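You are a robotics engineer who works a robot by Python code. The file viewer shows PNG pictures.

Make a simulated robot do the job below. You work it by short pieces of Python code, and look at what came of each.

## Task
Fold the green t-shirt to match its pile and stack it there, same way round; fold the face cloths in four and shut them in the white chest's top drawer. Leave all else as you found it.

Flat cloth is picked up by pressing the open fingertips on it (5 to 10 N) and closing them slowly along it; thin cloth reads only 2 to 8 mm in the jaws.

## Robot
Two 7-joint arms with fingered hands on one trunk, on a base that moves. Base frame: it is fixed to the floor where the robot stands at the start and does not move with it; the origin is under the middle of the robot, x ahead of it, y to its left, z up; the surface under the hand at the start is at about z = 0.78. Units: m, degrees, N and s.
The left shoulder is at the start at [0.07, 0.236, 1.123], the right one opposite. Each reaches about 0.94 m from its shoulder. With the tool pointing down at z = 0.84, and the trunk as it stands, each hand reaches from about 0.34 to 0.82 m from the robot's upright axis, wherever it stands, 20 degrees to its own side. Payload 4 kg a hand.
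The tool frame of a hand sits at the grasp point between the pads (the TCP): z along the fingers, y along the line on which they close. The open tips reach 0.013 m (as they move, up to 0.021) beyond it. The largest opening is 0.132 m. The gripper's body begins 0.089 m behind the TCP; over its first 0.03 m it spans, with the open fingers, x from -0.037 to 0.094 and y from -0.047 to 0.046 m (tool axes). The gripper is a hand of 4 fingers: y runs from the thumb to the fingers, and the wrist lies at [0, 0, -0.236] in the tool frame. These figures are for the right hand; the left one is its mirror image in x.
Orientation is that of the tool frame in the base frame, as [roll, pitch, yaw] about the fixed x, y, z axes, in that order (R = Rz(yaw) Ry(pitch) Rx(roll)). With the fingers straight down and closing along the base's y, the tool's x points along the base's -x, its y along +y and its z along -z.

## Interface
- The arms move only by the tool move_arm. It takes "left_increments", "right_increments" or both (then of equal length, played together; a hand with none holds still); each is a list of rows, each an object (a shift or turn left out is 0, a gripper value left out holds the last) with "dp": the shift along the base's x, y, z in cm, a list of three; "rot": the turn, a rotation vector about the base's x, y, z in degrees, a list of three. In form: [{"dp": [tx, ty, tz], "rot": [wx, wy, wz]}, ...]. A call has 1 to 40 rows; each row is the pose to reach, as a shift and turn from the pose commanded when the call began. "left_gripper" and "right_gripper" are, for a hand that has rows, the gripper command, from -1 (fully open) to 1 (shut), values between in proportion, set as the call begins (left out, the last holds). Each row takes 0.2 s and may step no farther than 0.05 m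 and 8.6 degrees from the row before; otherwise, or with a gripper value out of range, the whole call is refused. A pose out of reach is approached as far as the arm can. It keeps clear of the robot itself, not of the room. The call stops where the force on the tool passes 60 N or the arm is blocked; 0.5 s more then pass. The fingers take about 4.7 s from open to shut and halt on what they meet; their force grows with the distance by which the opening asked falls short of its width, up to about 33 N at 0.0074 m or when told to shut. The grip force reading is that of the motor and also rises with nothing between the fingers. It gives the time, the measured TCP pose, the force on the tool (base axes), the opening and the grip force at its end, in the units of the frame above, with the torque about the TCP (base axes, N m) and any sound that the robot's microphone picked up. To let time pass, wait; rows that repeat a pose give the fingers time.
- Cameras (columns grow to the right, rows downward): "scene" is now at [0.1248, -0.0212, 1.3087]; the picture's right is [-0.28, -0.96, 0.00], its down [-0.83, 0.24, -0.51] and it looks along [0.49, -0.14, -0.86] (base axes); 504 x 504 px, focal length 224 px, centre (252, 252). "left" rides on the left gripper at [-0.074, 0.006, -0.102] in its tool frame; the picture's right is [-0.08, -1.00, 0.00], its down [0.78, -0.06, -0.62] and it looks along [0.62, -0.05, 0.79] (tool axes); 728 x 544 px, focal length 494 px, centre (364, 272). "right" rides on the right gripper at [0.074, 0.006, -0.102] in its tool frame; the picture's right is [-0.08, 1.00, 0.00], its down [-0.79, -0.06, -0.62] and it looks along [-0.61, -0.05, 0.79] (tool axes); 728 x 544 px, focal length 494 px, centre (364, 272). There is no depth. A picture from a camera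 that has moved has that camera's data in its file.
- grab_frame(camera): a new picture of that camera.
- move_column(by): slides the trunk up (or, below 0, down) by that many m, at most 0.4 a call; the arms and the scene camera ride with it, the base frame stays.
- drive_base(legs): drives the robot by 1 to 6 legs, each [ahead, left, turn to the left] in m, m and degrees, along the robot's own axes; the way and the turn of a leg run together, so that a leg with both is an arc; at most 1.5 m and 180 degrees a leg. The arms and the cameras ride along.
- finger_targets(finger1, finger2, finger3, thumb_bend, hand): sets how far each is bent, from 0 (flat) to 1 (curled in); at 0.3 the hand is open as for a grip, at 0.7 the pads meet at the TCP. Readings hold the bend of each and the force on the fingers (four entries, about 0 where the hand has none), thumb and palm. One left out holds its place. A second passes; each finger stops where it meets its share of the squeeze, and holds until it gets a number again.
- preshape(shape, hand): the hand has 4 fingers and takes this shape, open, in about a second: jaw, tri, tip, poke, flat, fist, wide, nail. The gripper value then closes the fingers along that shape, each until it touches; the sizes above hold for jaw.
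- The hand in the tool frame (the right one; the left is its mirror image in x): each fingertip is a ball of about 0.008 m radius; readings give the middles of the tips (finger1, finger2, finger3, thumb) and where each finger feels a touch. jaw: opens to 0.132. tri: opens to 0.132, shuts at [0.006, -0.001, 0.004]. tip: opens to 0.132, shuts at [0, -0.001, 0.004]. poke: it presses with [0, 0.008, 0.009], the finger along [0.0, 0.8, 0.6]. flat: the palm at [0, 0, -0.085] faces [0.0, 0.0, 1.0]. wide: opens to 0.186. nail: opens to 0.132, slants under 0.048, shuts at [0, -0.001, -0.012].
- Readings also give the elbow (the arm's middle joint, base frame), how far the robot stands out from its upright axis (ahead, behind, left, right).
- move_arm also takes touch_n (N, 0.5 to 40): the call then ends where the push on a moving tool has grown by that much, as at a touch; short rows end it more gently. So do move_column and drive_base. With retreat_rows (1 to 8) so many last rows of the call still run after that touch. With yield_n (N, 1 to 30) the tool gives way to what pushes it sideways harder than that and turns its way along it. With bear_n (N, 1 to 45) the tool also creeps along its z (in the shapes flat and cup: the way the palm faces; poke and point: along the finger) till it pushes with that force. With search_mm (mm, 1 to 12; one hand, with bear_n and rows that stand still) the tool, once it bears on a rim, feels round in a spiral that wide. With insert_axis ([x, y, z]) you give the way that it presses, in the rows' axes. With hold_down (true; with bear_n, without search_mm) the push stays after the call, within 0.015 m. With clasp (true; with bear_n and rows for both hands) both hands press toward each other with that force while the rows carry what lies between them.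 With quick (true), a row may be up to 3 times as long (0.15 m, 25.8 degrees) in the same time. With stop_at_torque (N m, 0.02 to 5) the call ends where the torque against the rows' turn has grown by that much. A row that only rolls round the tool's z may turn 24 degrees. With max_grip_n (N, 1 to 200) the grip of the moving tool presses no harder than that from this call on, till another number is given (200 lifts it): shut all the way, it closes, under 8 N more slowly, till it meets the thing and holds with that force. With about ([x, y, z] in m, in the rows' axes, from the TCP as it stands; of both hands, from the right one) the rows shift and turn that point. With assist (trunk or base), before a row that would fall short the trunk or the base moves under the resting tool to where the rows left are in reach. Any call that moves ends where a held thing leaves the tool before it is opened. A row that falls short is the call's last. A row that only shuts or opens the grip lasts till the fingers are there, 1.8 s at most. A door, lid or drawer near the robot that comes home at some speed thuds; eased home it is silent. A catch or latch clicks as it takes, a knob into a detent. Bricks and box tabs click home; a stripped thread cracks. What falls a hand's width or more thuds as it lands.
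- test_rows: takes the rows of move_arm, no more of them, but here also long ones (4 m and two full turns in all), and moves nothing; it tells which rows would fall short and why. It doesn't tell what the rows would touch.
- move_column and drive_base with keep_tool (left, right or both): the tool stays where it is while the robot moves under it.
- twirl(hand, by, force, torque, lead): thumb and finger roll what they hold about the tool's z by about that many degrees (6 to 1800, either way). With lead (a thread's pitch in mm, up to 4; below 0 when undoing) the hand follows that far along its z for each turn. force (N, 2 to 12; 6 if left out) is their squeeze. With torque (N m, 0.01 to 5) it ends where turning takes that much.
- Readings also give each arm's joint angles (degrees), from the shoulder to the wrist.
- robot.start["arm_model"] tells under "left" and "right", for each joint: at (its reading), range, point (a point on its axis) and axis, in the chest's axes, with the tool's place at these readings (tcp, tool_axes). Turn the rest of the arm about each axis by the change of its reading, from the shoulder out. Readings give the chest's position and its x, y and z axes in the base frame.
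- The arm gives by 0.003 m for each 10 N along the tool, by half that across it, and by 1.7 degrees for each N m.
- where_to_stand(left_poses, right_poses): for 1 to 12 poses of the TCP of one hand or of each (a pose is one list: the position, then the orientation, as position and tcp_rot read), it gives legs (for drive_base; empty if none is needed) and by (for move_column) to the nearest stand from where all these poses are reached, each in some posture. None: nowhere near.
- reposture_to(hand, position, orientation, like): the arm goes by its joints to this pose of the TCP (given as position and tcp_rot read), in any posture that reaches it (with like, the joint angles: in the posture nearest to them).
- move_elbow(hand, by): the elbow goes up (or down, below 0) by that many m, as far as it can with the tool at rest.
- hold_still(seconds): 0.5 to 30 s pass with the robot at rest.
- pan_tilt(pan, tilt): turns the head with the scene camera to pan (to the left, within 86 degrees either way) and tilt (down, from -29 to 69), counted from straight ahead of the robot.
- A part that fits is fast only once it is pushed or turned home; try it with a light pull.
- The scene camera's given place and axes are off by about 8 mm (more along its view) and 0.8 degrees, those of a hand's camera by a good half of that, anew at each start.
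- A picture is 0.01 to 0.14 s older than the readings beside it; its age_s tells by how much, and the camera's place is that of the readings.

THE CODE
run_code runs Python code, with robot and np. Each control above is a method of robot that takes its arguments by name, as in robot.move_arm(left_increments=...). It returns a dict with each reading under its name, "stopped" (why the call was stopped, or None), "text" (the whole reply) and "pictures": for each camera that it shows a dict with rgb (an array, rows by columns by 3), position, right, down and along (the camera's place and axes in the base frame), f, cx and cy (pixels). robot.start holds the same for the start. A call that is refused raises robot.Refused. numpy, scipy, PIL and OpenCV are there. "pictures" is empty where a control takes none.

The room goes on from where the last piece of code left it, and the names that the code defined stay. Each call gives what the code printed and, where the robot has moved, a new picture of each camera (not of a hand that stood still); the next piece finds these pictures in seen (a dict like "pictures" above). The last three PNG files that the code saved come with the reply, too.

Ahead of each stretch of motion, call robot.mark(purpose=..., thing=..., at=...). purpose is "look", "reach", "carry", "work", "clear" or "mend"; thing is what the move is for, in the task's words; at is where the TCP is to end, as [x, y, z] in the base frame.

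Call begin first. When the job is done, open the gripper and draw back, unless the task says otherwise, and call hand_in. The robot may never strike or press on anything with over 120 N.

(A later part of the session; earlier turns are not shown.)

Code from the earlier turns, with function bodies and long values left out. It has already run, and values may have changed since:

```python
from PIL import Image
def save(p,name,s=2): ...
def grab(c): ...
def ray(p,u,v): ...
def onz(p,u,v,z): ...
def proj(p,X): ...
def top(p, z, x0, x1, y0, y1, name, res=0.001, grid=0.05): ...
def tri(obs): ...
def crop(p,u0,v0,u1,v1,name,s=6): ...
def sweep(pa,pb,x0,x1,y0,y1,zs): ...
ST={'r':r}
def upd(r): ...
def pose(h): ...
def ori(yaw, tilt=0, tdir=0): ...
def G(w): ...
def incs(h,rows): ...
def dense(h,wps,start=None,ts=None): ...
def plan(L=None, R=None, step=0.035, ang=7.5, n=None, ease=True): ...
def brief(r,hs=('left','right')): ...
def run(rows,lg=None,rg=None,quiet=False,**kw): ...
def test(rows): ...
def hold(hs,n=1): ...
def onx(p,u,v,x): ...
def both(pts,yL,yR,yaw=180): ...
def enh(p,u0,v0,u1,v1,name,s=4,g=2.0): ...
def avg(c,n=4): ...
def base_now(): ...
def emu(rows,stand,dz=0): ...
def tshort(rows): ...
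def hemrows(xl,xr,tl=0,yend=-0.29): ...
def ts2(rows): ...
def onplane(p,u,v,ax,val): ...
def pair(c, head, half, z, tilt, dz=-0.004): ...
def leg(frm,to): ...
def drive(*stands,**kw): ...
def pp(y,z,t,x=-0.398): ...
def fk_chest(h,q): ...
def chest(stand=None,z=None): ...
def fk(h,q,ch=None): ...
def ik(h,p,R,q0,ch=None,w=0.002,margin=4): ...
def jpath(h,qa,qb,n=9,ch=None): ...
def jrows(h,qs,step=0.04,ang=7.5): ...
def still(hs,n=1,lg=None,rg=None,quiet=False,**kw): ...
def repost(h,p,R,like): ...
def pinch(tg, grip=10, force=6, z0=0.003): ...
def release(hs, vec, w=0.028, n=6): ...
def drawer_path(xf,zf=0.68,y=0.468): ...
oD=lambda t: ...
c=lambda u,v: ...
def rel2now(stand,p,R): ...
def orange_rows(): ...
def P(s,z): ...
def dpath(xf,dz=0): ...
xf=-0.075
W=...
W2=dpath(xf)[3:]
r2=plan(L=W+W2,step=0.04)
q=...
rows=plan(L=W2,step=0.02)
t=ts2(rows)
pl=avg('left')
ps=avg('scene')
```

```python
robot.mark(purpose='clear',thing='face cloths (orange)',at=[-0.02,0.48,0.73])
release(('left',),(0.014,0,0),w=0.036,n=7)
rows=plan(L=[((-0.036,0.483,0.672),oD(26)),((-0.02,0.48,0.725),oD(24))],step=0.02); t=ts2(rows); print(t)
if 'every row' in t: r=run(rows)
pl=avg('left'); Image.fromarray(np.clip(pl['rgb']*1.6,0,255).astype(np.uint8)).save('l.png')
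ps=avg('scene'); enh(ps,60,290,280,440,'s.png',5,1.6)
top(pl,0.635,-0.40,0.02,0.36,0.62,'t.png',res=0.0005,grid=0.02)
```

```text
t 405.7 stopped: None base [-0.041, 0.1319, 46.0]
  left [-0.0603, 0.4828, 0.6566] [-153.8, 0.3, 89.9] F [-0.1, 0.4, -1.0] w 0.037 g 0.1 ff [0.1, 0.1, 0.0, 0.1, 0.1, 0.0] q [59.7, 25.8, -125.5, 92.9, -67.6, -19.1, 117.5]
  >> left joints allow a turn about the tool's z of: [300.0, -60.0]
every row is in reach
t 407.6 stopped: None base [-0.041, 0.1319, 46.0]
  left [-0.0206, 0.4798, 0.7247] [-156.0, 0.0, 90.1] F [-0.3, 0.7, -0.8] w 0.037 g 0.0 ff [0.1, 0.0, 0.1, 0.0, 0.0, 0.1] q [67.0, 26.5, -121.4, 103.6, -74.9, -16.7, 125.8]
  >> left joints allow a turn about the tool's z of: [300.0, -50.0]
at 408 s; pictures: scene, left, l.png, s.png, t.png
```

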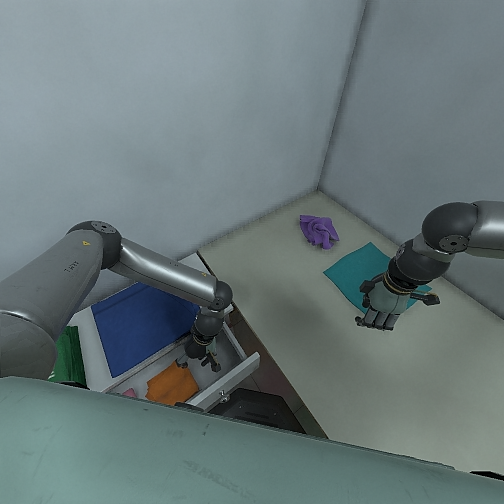

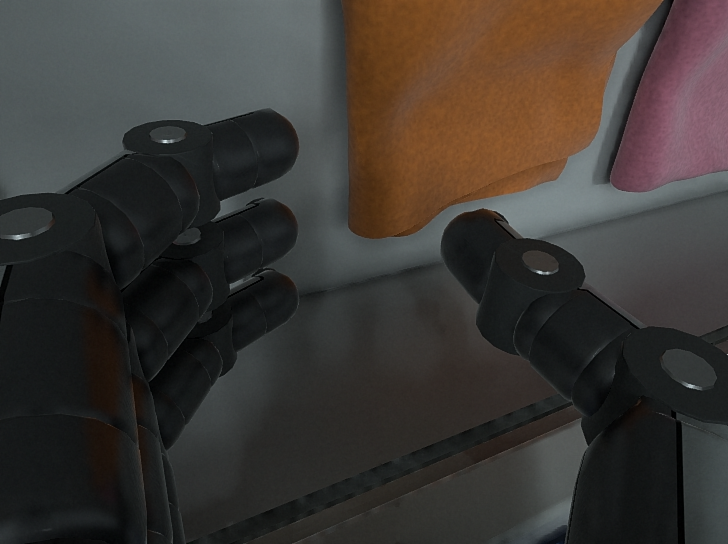

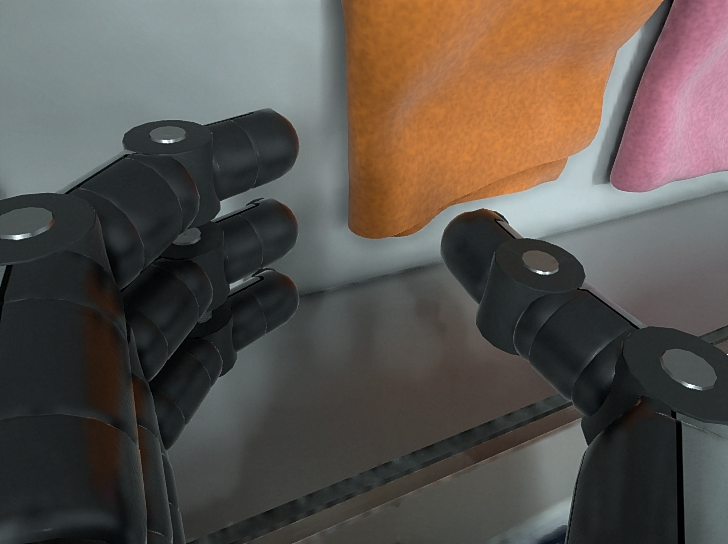

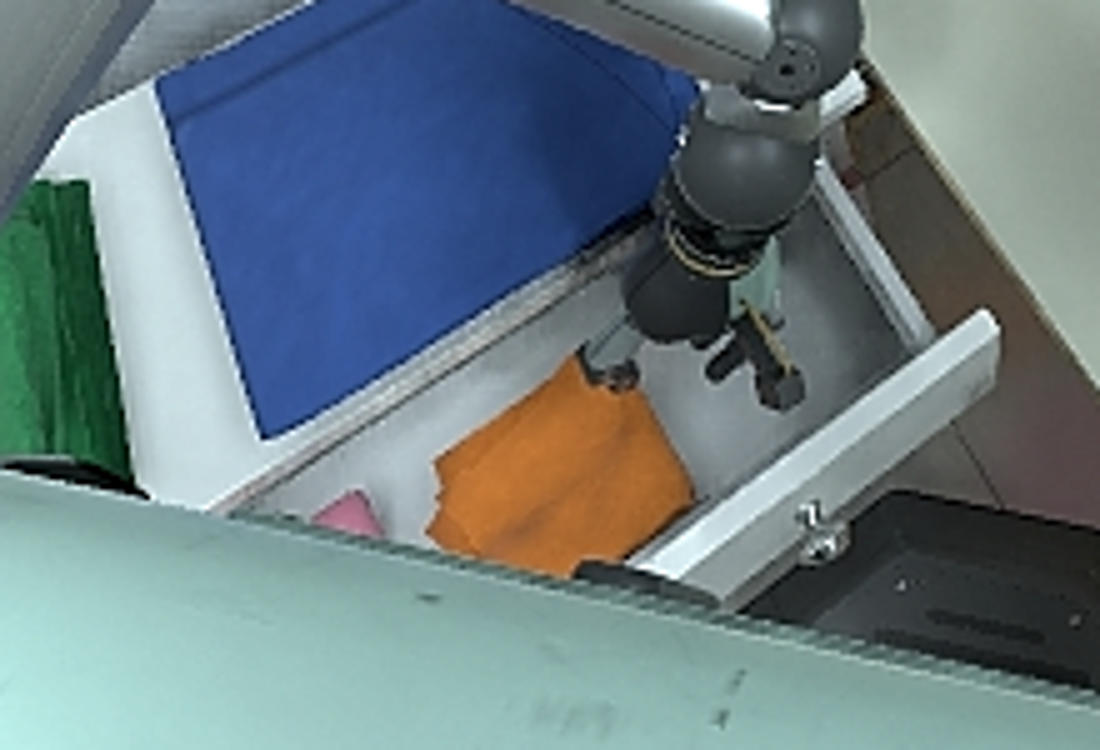

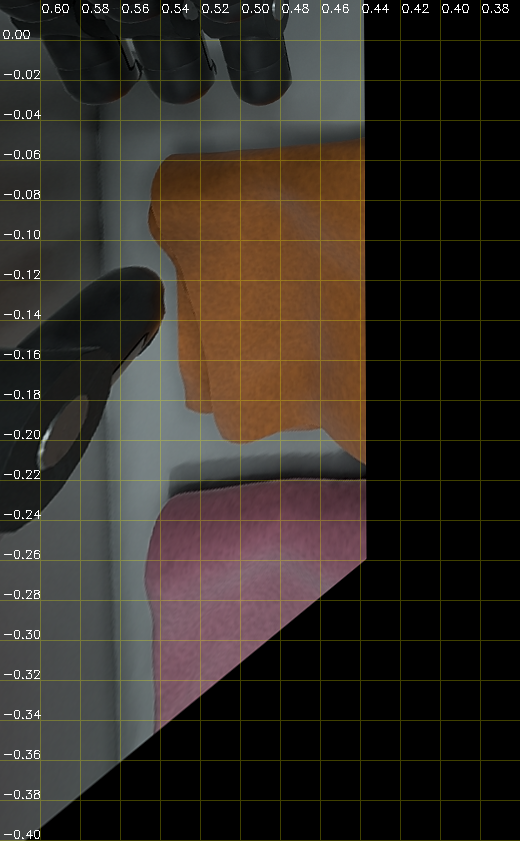

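```python
rows=plan(L=[((-0.005,0.465,0.80),oD(20)),((0.03,0.45,0.875),oD(14))],step=0.035); t=ts2(rows); print(t)
if 'every row' in t: r=run(rows,lg=G(0.03))
pl=avg('left'); Image.fromarray(np.clip(pl['rgb']*1.6,0,255).astype(np.uint8)).save('l.png')
ps=avg('scene',8); top(ps,0.635,-0.30,0.05,0.36,0.62,'s.png',res=0.0005,grid=0.02)
top(pl,0.635,-0.40,0.02,0.36,0.62,'t.png',res=0.0005,grid=0.02)
```

```text
every row is in reach
t 409.4 stopped: None base [-0.041, 0.1319, 46.0]
  left [0.0296, 0.45, 0.8753] [-166.0, -0.3, 89.7] F [0.0, 0.6, -0.8] w 0.029 g 0.0 ff [0.1, 0.0, 0.1, 0.1, 0.0, 0.1] q [90.9, 25.0, -120.7, 131.2, -73.9, -7.5, 147.3]
  >> left joints allow a turn about the tool's z of: [320.0, -20.0]
at 409 s; pictures: scene, left, l.png, s.png, t.png
```

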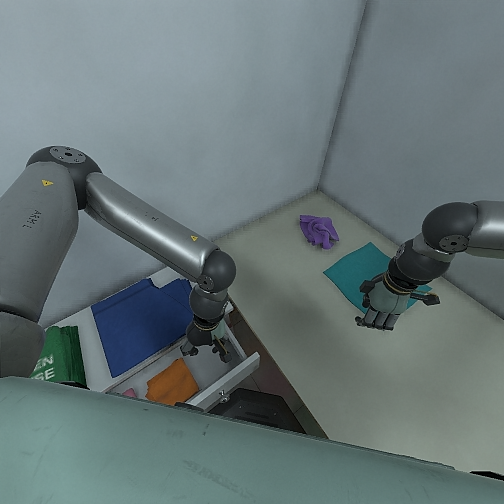

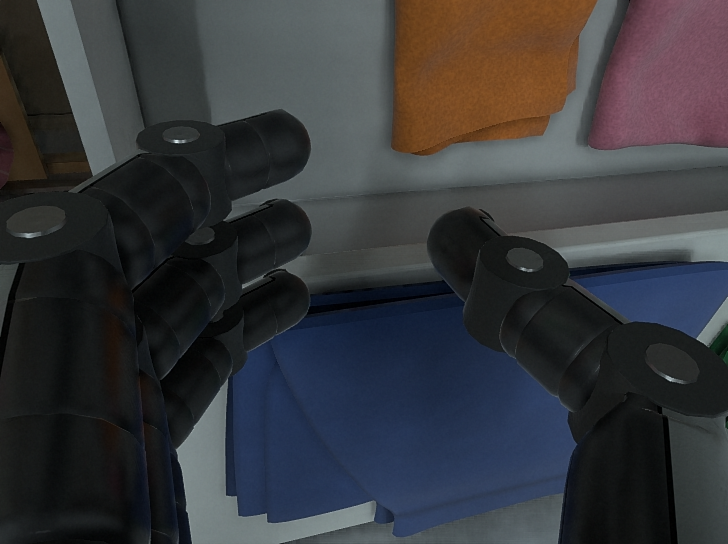

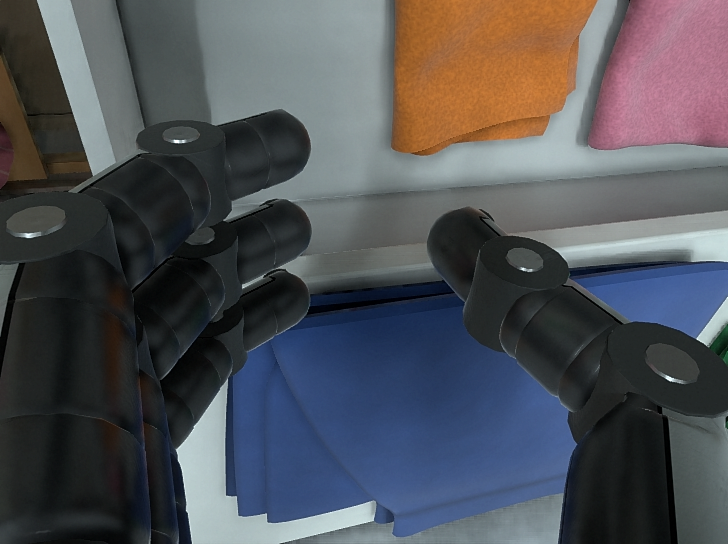

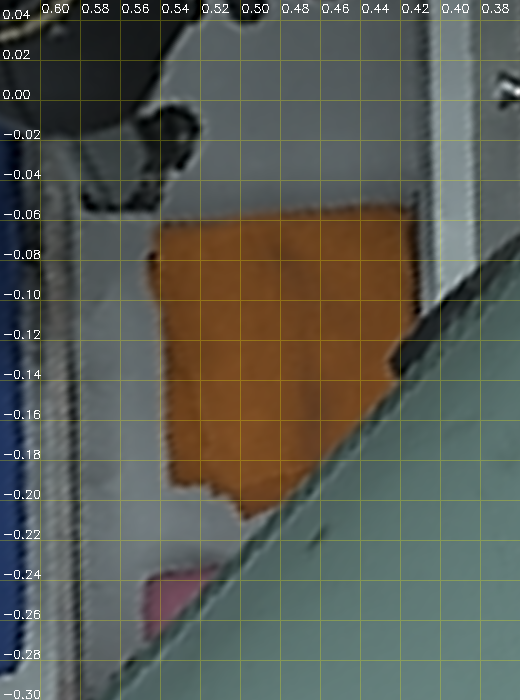

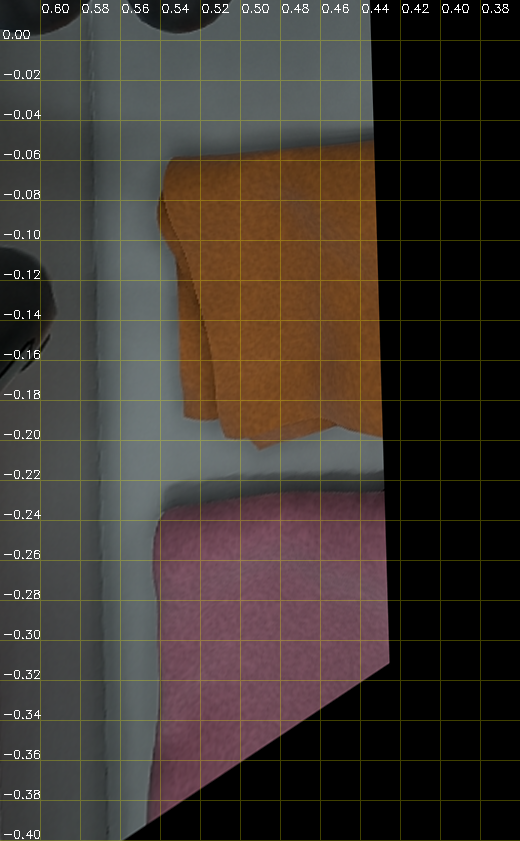

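```python
ps=avg('scene',8); top(ps,0.785,0.45,0.88,0.14,0.82,'t.png',res=0.0007,grid=0.05)
def qnow(h):
    r=ST['r']
    k=[k for k in r if k.startswith(h) and 'joint' in k and 'allow' not in k]
    return np.array(r[k[0]],float)
print([k for k in ST['r'].keys()])
seqL=[((0.54,0.452,0.87),ori(180)),((0.54,0.452,0.80),ori(180)),((0.31,0.452,0.88),ori(180)),((0.42,0.452,0.9),ori(180,8,180)),((0.535,0.452,0.81),ori(180,20,180)),((0.50,0.35,0.805),ori(270,12,90)),((0.48,0.42,0.96),ori(280,24,100))]
seqR=[((0.54,0.225,0.87),ori(180)),((0.54,0.225,0.80),ori(180)),((0.31,0.225,0.88),ori(180)),((0.42,0.225,0.9),ori(180,8,180)),((0.535,0.225,0.81),ori(180,20,180)),((0.50,0.22,0.795),ori(90,7,90)),((0.50,0.33,0.89),ori(90,8,270)),((0.50,0.43,0.812),ori(90,25,270)),((0.5,0.49,0.82),ori(90,8,270))]
for st in [(-0.07,0.16,22),(-0.05,0.15,28)]:
    print(st)
    for h,seq,q in (('left',seqL,[90,20,-120,80,-65,10,-20]),('right',seqR,[90,30,-115,80,-65,0,0])):
        q=np.array(q,float)
        for p,R in seq:
            q,e,a=ik(h,np.array(p),R,q,chest(st)); print(' ',h[0],p,np.round(q),round(e,3),round(a,1))
```

```text
['stopped', 'text', 'clock', 'left_position', 'left_tcp_rot', 'left_force', 'left_wrist_torque', 'left_width', 'left_grasp_force', 'left_shape', 'left_bend', 'left_finger forces', 'left_fingertips', 'left_joint angles', 'left_elbow', 'right_position', 'right_tcp_rot', 'right_force', 'right_wrist_torque', 'right_width', 'right_grasp_force', 'right_shape', 'right_bend', 'right_finger forces', 'right_fingertips', 'right_joint angles', 'right_elbow', "left joints allow a turn about the tool's z of", 'trunk travel left (down, up)', 'robot x, y, heading', 'stands out', 'chest position', 'chest axes', 'head pan, tilt', 'pictures']
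(-0.07, 0.16, 22)
  l (0.54, 0.452, 0.87) [  86.  -14. -143.   28.  -55.   42.  -55.] 0.0 0.0
  l (0.54, 0.452, 0.8) [  76.  -15. -143.   18.  -52.   38.  -57.] 0.006 2.4
  l (0.31, 0.452, 0.88) [ 104.   20. -133.  108.  -50.    2.  -29.] 0.0 0.0
  l (0.42, 0.452, 0.9) [ 102.    3. -136.   74.  -54.   30.  -40.] 0.0 0.0
  l (0.535, 0.452, 0.81) [  79.  -15. -143.   22.  -59.   43.  -60.] 0.035 15.2
  l (0.5, 0.35, 0.805) [ 63. -19. -54.  16. -67. -60.  -7.] 0.0 0.0
  l (0.48, 0.42, 0.96) [  72.  -19.  -13.   10.  -80. -105.    1.] 0.022 5.1
  r (0.54, 0.225, 0.87) [  90.   23. -116.   76.  -65.    7.  -14.] 0.0 0.0
  r (0.54, 0.225, 0.8) [  83.   19. -119.   67.  -59.    6.  -17.] 0.0 0.0
  r (0.31, 0.225, 0.88) [  90.   23. -114.  119.  -68.  -11.   26.] 0.0 0.0
  r (0.42, 0.225, 0.9) [  94.   27. -114.   98.  -67.    9.    2.] 0.0 0.0
  r (0.535, 0.225, 0.81) [  84.    4. -143.   42.  -52.   51.  -19.] 0.0 0.0
  r (0.5, 0.22, 0.795) [  83.   28. -118.   83.  -51.   -1.   77.] 0.0 0.0
  r (0.5, 0.33, 0.89) [  91.   -2. -120.   57.  -73.   16.   81.] 0.0 0.0
  r (0.5, 0.43, 0.812) [ 50. -19. -31.  30. -15. -94. -21.] 0.026 9.1
  r (0.5, 0.49, 0.82) [ 54. -19. -25.  27. -33. -79.  -6.] 0.022 8.2
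(-0.05, 0.15, 28)
  l (0.54, 0.452, 0.87) [  85.  -19. -143.   25.  -56.   42.  -58.] 0.002 0.8
  l (0.54, 0.452, 0.8) [  76.  -19. -143.   20.  -51.   36.  -58.] 0.008 3.4
  l (0.31, 0.452, 0.88) [ 104.   16. -132.  107.  -50.    3.  -31.] 0.0 0.0
  l (0.42, 0.452, 0.9) [ 102.   -2. -136.   72.  -54.   31.  -42.] 0.0 0.0
  l (0.535, 0.452, 0.81) [  79.  -19. -143.   22.  -59.   41.  -61.] 0.037 16.2
  l (0.5, 0.35, 0.805) [ 50. -19. -38.  33. -54. -82. -27.] 0.0 0.0
  l (0.48, 0.42, 0.96) [ 69. -19. -17.  18. -80. -98.  -4.] 0.047 6.3
  r (0.54, 0.225, 0.87) [  91.   32. -116.   86.  -65.    3.   -8.] 0.0 0.0
  r (0.54, 0.225, 0.8) [  84.   29. -118.   78.  -58.    1.  -11.] 0.0 0.0
  r (0.31, 0.225, 0.88) [  90.   26. -114.  124.  -69.  -14.   34.] 0.0 0.0
  r (0.42, 0.225, 0.9) [  94.   35. -114.  106.  -67.    5.    8.] 0.0 0.0
  r (0.535, 0.225, 0.81) [  85.   18. -131.   57.  -58.   37.  -19.] 0.0 0.0
  r (0.5, 0.22, 0.795) [  79.   38. -112.   91.  -55.   -8.   79.] 0.0 0.0
  r (0.5, 0.33, 0.89) [  89.    9. -111.   68.  -78.    6.   87.] 0.0 0.0
  r (0.5, 0.43, 0.812) [  82.  -19. -142.   35.  -65.   31.   89.] 0.029 13.1
  r (0.5, 0.49, 0.82) [  84.  -19. -143.   34.  -51.   34.   96.] 0.019 8.1
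at 409 s; pictures: t.png
```

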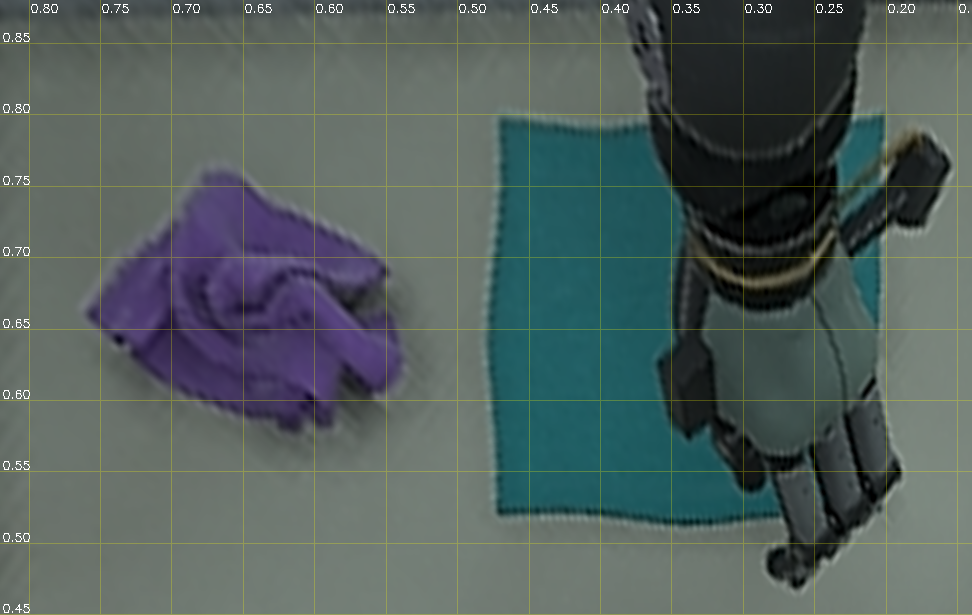

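```python
def qnow(h): return np.array(ST['r'][h+'_joint angles'],float)
def chk(st,seqs,z=None):
    print(st,z)
    for h,seq,q in seqs:
        q=np.array(q,float)
        for p,R in seq:
            q,e,a=ik(h,np.array(p),R,q,chest(st,z)); print(' ',h[0],p,np.round(q),round(e,3),round(a,1))
seqL=[((0.54,0.452,0.87),ori(180)),((0.54,0.452,0.80),ori(180)),((0.335,0.442,0.915),ori(180)),((0.42,0.442,0.9),ori(180,8,180)),((0.50,0.442,0.81),ori(180,20,180)),((0.46,0.445,0.80),ori(270,7,270)),((0.46,0.33,0.89),ori(270,8,90)),((0.46,0.24,0.815),ori(270,22,90)),((0.46,0.18,0.82),ori(270,5,90)),((0.46,0.31,0.805),ori(270,12,270)),((0.42,0.36,0.96),ori(285,20,285))]
seqR=[((0.54,0.225,0.87),ori(180)),((0.54,0.225,0.80),ori(180)),((0.335,0.215,0.915),ori(180)),((0.42,0.215,0.9),ori(180,8,180)),((0.50,0.215,0.81),ori(180,20,180))]
for st in [(-0.01,0.19,6),(0.0,0.19,0)]:
    chk(st,(('left',seqL,[90,20,-120,80,-65,10,-20]),('right',seqR,[90,30,-115,80,-65,0,0])))
print(ST['r']['stands out'],ST['r']['trunk travel left (down, up)'])
```

```text
(-0.01, 0.19, 6) None
  l (0.54, 0.452, 0.87) [  95.   27. -124.   82.  -59.    9.  -39.] 0.0 0.0
  l (0.54, 0.452, 0.8) [  87.   23. -126.   75.  -53.    7.  -42.] 0.0 0.0
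  l (0.335, 0.442, 0.915) [ 104.   45. -126.  130.  -63.   -8.  -15.] 0.0 0.0
  l (0.42, 0.442, 0.9) [ 101.   34. -125.  105.  -64.    9.  -28.] 0.0 0.0
  l (0.5, 0.442, 0.81) [  88.   10. -138.   59.  -60.   37.  -45.] 0.0 0.0
  l (0.46, 0.445, 0.8) [  83.   38. -118.   94.  -53.   -2.   48.] 0.0 0.0
  l (0.46, 0.33, 0.89) [  93.   15. -114.   96.  -74.   -2.   75.] 0.0 0.0
  l (0.46, 0.24, 0.815) [  82.  -16. -123.   64.  -80.    1.   77.] 0.0 0.0
  l (0.46, 0.18, 0.82) [  83.   -8. -116.   73.  -69.   -1.   77.] 0.0 0.0
  l (0.46, 0.31, 0.805) [  82.   25. -117.   93.  -50.   -3.   61.] 0.0 0.0
  l (0.42, 0.36, 0.96) [  96.   49. -109.  121.  -56.   -0.   79.] 0.0 0.0
  r (0.54, 0.225, 0.87) [  90.    6. -115.   75.  -66.    6.  -14.] 0.0 0.0
  r (0.54, 0.225, 0.8) [  83.    3. -119.   67.  -60.    4.  -17.] 0.0 0.0
  r (0.335, 0.215, 0.915) [  94.   10. -110.  120.  -71.   -6.   24.] 0.0 0.0
  r (0.42, 0.215, 0.9) [  93.   12. -113.   99.  -68.    8.    2.] 0.0 0.0
  r (0.5, 0.215, 0.81) [  85.   -4. -131.   55.  -60.   37.  -21.] 0.0 0.0
(0.0, 0.19, 0) None
  l (0.54, 0.452, 0.87) [  96.   37. -124.   91.  -59.    4.  -37.] 0.0 0.0
  l (0.54, 0.452, 0.8) [  88.   34. -126.   84.  -53.    2.  -39.] 0.0 0.0
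  l (0.335, 0.442, 0.915) [ 104.   54. -127.  137.  -66.  -12.  -13.] 0.0 0.0
  l (0.42, 0.442, 0.9) [ 102.   45. -125.  113.  -65.    5.  -25.] 0.0 0.0
  l (0.5, 0.442, 0.81) [  88.   23. -132.   70.  -62.   28.  -43.] 0.0 0.0
  l (0.46, 0.445, 0.8) [  82.   49. -117.  101.  -53.   -6.   49.] 0.0 0.0
  l (0.46, 0.33, 0.89) [  92.   23. -113.  104.  -76.   -5.   80.] 0.0 0.0
  l (0.46, 0.24, 0.815) [  83.   -7. -122.   75.  -80.   -1.   84.] 0.0 0.0
  l (0.46, 0.18, 0.82) [  84.    0. -116.   83.  -69.   -4.   83.] 0.0 0.0
  l (0.46, 0.31, 0.805) [  83.   34. -118.  101.  -48.   -6.   64.] 0.0 0.0
  l (0.42, 0.36, 0.96) [  98.   59. -112.  128.  -56.   -3.   81.] 0.0 0.0
  r (0.54, 0.225, 0.87) [  89.   -2. -115.   70.  -66.    8.  -16.] 0.0 0.0
  r (0.54, 0.225, 0.8) [  82.   -5. -120.   61.  -60.    7.  -20.] 0.0 0.0
  r (0.335, 0.215, 0.915) [  94.    4. -110.  116.  -71.   -5.   21.] 0.0 0.0
  r (0.42, 0.215, 0.9) [  93.    5. -112.   95.  -68.    9.   -0.] 0.0 0.0
  r (0.5, 0.215, 0.81) [  85.  -14. -137.   49.  -57.   43.  -21.] 0.0 0.0
[0.48, 0.29, 0.43, 0.56] [-0.789, 0.151]
at 409 s; pictures: none, as the robot has not moved
```

```python
robot.mark(purpose='reach',thing='face cloths (teal)',at=[0.536,0.45,0.80])
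r=drive((-0.005,0.183,3))
if not r['stopped']:
    rows=plan(L=[((0.40,0.42,0.91),ori(250,4,140)),((0.535,0.450,0.878),ori(180))],R=[((0.48,0.10,0.93),ori(182)),((0.535,0.222,0.873),ori(180))],step=0.04,ang=8.2); t=ts2(rows); print(len(rows['left']),t)
    if 'every row' in t:
        run(rows,lg=G(0.03),rg=G(0.03))
        pl=avg('left'); pr=avg('right'); ps=avg('scene')
        top(pl,0.787,0.46,0.66,0.34,0.52,'l.png',res=0.0003,grid=0.02)
        top(pr,0.782,0.46,0.66,0.16,0.34,'r.png',res=0.0003,grid=0.02)
```

```text
legs [[0.055, 0.032, -43.0]]
t 411.9 stopped: None base [-0.0096, 0.185, 3.6]
  left [0.2596, 0.3683, 0.8754] [-165.9, -0.3, 47.2] F [0.3, 0.3, -1.0] w 0.029 g 0.0 ff [0.1, 0.0, 0.0, 0.1, 0.1, 0.0] q [90.8, 25.0, -120.7, 131.1, -74.0, -7.4, 147.3]
  right [0.4192, -0.0365, 0.95] [179.5, 0.3, -87.1] F [0.2, 0.0, -0.1] w 0.0281 g 0.0 ff [0.0, 0.1, 0.1, 0.0, 0.1, 0.0] q [110.0, 49.8, -125.0, 126.1, -66.8, -0.3, -17.0]
19 every row is in reach
t 416.7 stopped: None base [-0.0096, 0.185, 3.6]
  left [0.5353, 0.4499, 0.8782] [179.8, 0.1, -90.1] F [0.5, 0.3, -0.7] w 0.029 g 0.1 ff [0.0, 0.0, 0.0, 0.1, 0.0, 0.1] q [98.9, 32.1, -126.5, 90.0, -58.4, 7.4, -36.2]
  right [0.5349, 0.2212, 0.8721] [-179.8, -0.3, -90.1] F [0.3, -0.3, 0.1] w 0.0297 g 0.1 ff [0.1, 0.0, 0.0, 0.0, 0.0, 0.0] q [93.1, 2.4, -119.0, 77.3, -62.5, 8.7, -9.9]
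  >> left joints allow a turn about the tool's z of: [140.0, -220.0]
  >> right joints allow a turn about the tool's z of: [190.0, -180.0]
at 417 s; pictures: scene, right, left, l.png, r.png
```

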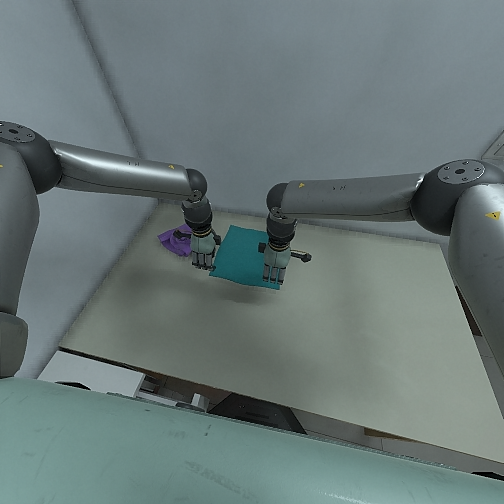

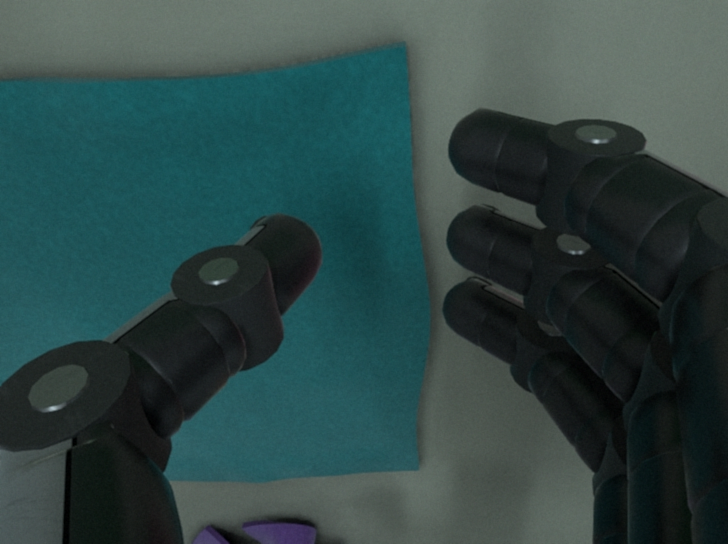

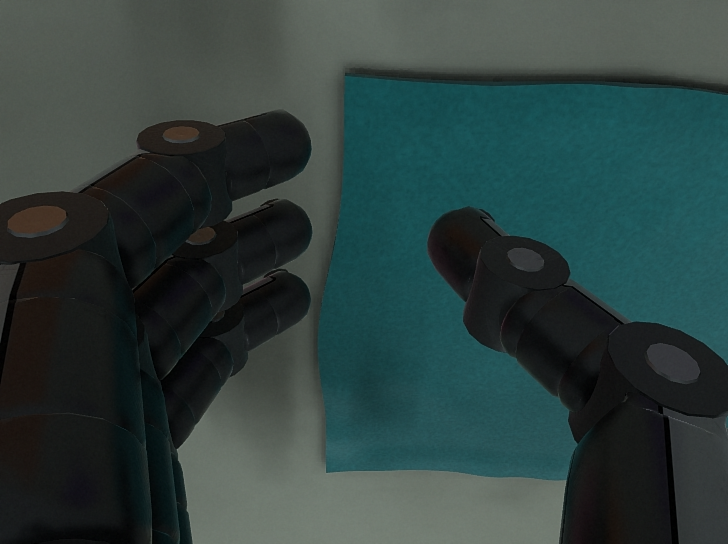

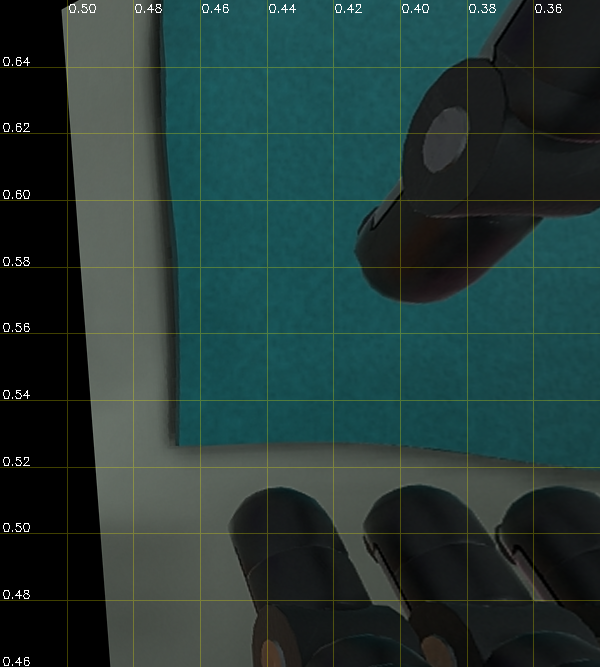

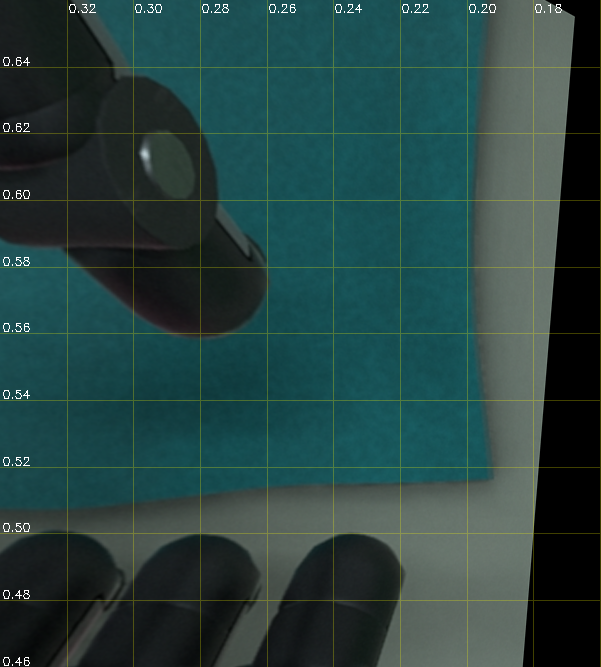

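```python
r=pinch({'left':((0.542,0.445),ori(180)),'right':((0.5305,0.218),ori(180))},grip=9,force=6)
pl=avg('left'); pr=avg('right'); enh(pl,200,40,600,420,'l.png',2,2.0); enh(pr,130,40,530,420,'r.png',2,2.0)
```

```text
t 419.6 stopped: None base [-0.0096, 0.185, 3.6]
  left [0.5437, 0.4445, 0.7978] [-179.6, 0.0, -90.0] F [2.5, 0.9, 4.1] w 0.0284 g 4.4 ff [0.0, 0.1, 0.0, 0.1, 0.1, 0.1] q [87.0, 28.4, -124.3, 79.1, -54.1, 3.3, -40.9]
  right [0.5315, 0.2185, 0.7939] [-179.5, 0.3, -90.1] F [0.1, -0.2, 7.1] w 0.0297 g 0.1 ff [0.0, 0.1, 0.0, 0.1, 0.0, 0.0] q [84.4, 0.2, -122.9, 69.5, -56.6, 5.0, -13.6]
  >> left joints allow a turn about the tool's z of: [140.0, -230.0]
  >> right joints allow a turn about the tool's z of: [210.0, -170.0]
t 421.9 stopped: None base [-0.0096, 0.185, 3.6]
  left [0.5444, 0.4443, 0.7973] [-179.6, -0.1, -90.1] F [3.1, 0.2, 5.0] w 0.0125 g 9.5 ff [0.0, 0.0, 0.0, 0.1, 0.0, 0.0] q [86.9, 28.3, -124.2, 78.9, -54.0, 3.4, -41.0]
  right [0.5318, 0.2184, 0.7935] [-179.6, 0.2, -90.1] F [1.9, -0.1, 4.4] w 0.005 g 9.2 ff [0.0, 0.1, 0.1, 0.0, 0.0, 0.0] q [84.3, 0.1, -122.9, 69.4, -56.6, 5.1, -13.6]
  >> left joints allow a turn about the tool's z of: [140.0, -230.0]
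  >> right joints allow a turn about the tool's z of: [210.0, -170.0]
left [[-0.0235, 0.0086, 0.0034], [-0.0002, 0.0104, 0.0044], [0.0235, 0.0097, 0.0028], [0.0008, -0.0109, 0.0018]]
right [[0.0229, -0.0032, 0.0032], [0.0007, 0.0023, 0.004], [-0.0232, -0.0044, 0.0045], [0.0004, -0.0173, 0.002]]
at 422 s; pictures: scene, right, left, l.png, r.png
```

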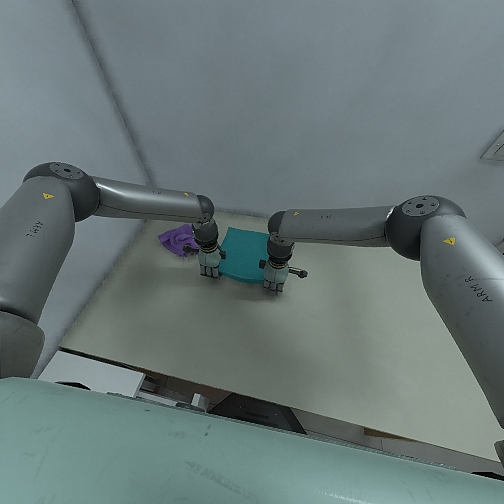

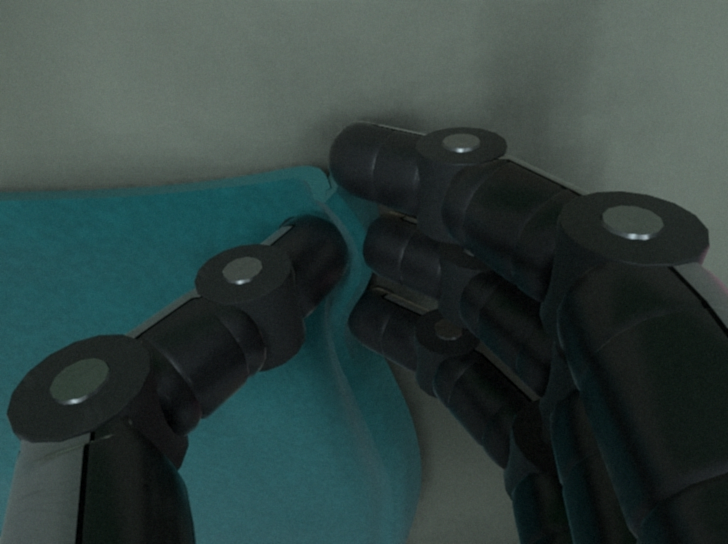

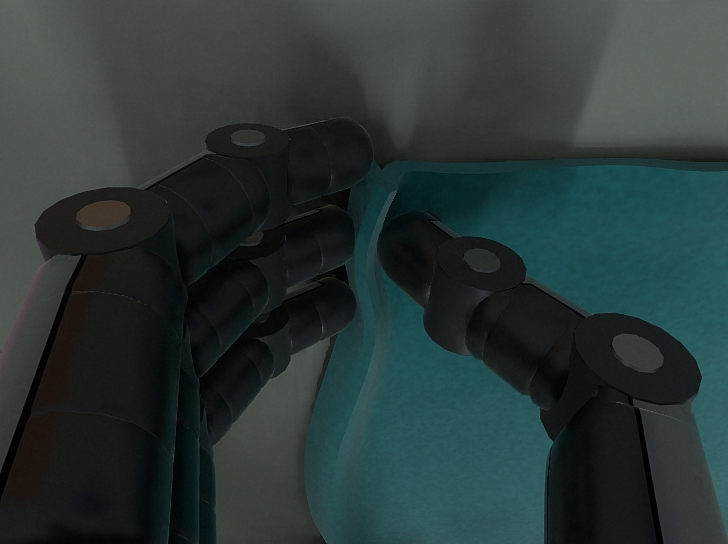

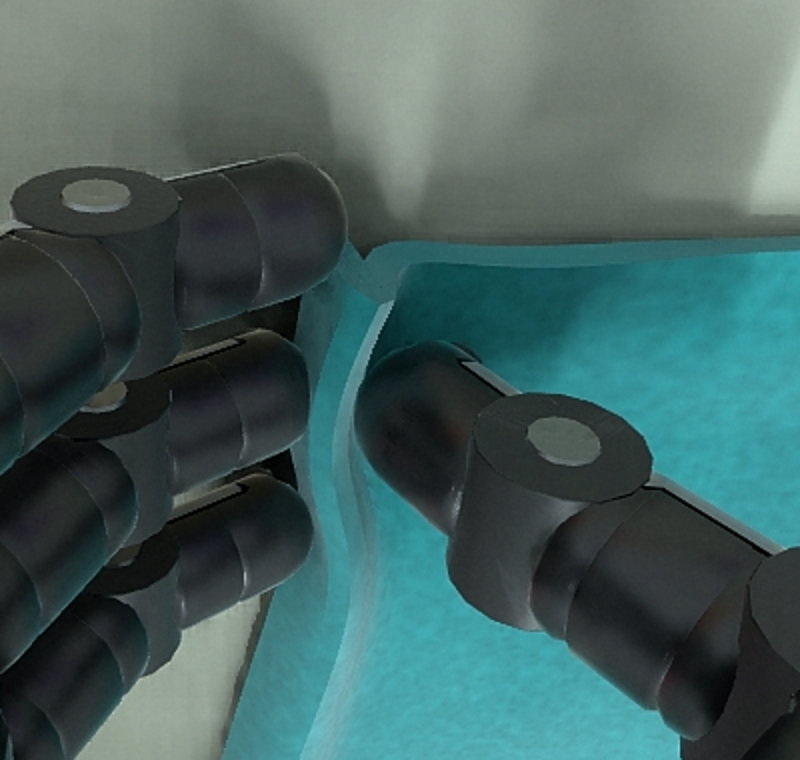

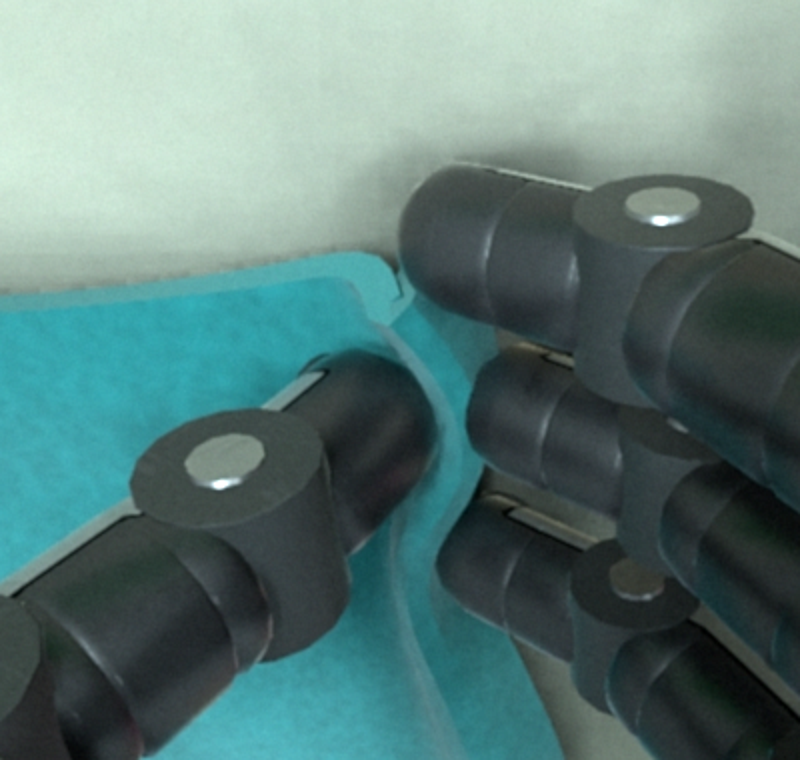

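```python
robot.mark(purpose='work',thing='face cloths (teal)',at=[0.345,0.44,0.905])
PL,PR=pose('left')[0].copy(),pose('right')[0].copy()
def both(lst,step=0.03,**k):
    L=[(PL+np.array(d),o) for d,o in lst]; R=[(PR+np.array(d),o) for d,o in lst]
    return plan(L=L,R=R,step=step,**k)
rows=both([((-0.012,0,0.03),ori(180)),((-0.08,-0.002,0.08),ori(180)),((-0.195,-0.005,0.105),ori(180))],step=0.028); t=ts2(rows); print(t)
if 'every row' in t:
    r=run(rows); print(r['left_fingertips'],r['right_fingertips'])
ps=avg('scene'); top(ps,0.785,0.25,0.70,0.10,0.56,'t.png',res=0.0005,grid=0.05)
```

```text
every row is in reach
t 424.4 stopped: None base [-0.0096, 0.185, 3.6]
  left [0.3464, 0.4399, 0.8989] [179.6, 0.0, -90.1] F [0.5, -0.3, -1.0] w 0.0036 g 9.1 ff [0.0, 0.0, 0.0, 0.1, 0.0, 0.0] q [98.6, 49.3, -122.7, 129.7, -66.0, -11.6, -17.5]
  right [0.3355, 0.2133, 0.8964] [179.3, 0.1, -89.6] F [0.1, 0.2, -0.2] w 0.003 g 9.0 ff [0.1, 0.1, 0.0, 0.0, 0.0, 0.0] q [92.3, 6.5, -112.1, 116.5, -69.0, -7.1, 21.3]
  >> left joints allow a turn about the tool's z of: [150.0, -190.0]
  >> right joints allow a turn about the tool's z of: [150.0, -200.0]
[[-0.0231, 0.0059, 0.0043], [0.0003, 0.0105, 0.0043], [0.0235, 0.0054, 0.0045], [0.0008, -0.0084, 0.0025]] [[0.0231, -0.0054, 0.0038], [0.0003, 0.0035, 0.0038], [-0.0232, -0.0044, 0.0045], [-0.0002, -0.0155, 0.0023]]
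at 424 s; pictures: scene, right, left, t.png
```

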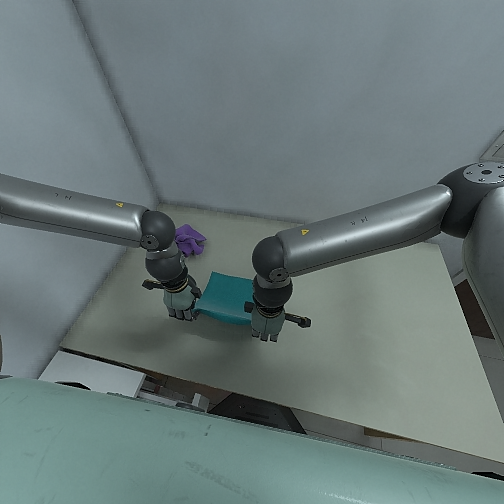

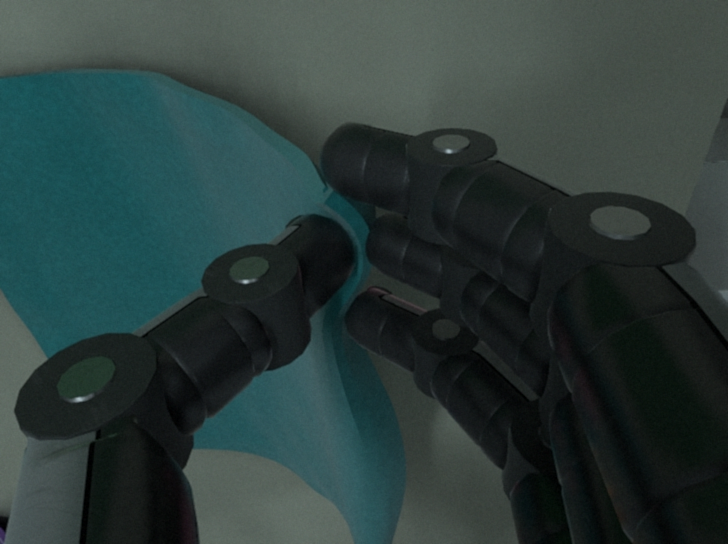

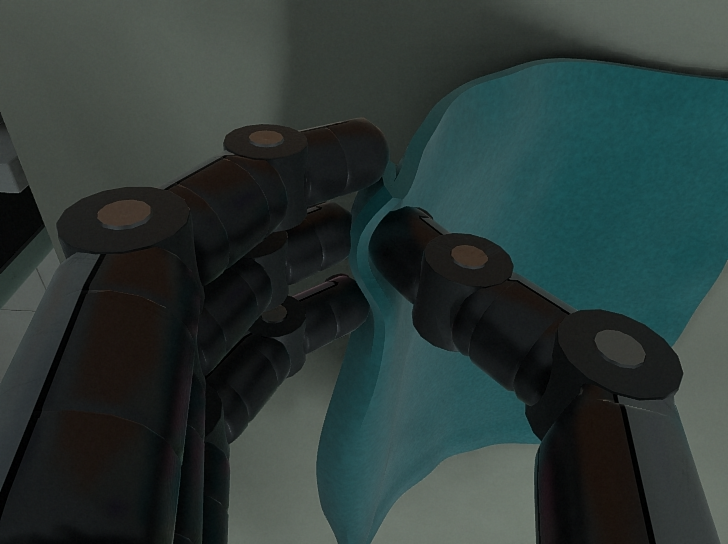

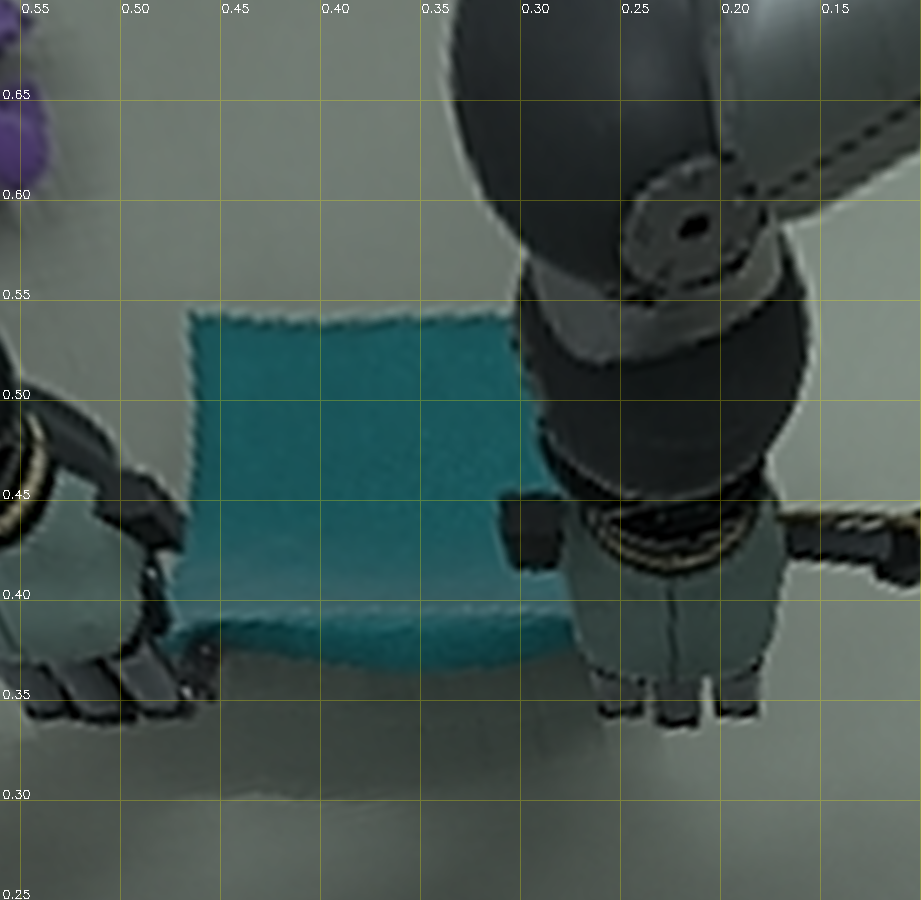

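```python
PL0,PR0=PL.copy(),PR.copy()
rows=both([((-0.135,-0.005,0.106),ori(180,4,180)),((-0.083,-0.005,0.083),ori(180,11,180)),((-0.056,-0.005,0.048),ori(180,17,180))],step=0.02); t=ts2(rows); print(t)
if 'every row' in t:
    r=run(rows)
pl=avg('left'); pr=avg('right')
top(pl,0.787,0.36,0.60,0.32,0.52,'l.png',res=0.0003,grid=0.02)
top(pr,0.782,0.36,0.60,0.14,0.34,'r.png',res=0.0003,grid=0.02)
ps=avg('scene'); top(ps,0.785,0.25,0.70,0.10,0.56,'t.png',res=0.0005,grid=0.05)
```

```text
every row is in reach
t 426.9 stopped: None base [-0.0096, 0.185, 3.6]
  left [0.4892, 0.439, 0.8456] [163.4, 0.0, -89.9] F [0.5, 0.0, -0.9] w 0.0026 g 8.4 ff [0.0, 0.0, 0.1, 0.0, 0.0, 0.0] q [90.7, 25.2, -123.8, 77.0, -68.4, 20.1, -42.4]
  right [0.4763, 0.214, 0.8417] [163.4, 0.1, -90.0] F [0.0, 0.6, -0.3] w 0.0026 g 9.0 ff [0.1, 0.0, 0.0, 0.0, 0.0, 0.1] q [87.0, 1.0, -119.1, 69.3, -66.0, 22.8, -16.7]
  >> left joints allow a turn about the tool's z of: [140.0, -220.0]
  >> right joints allow a turn about the tool's z of: [200.0, -170.0]
at 427 s; pictures: scene, right, left, l.png, r.png, t.png
```

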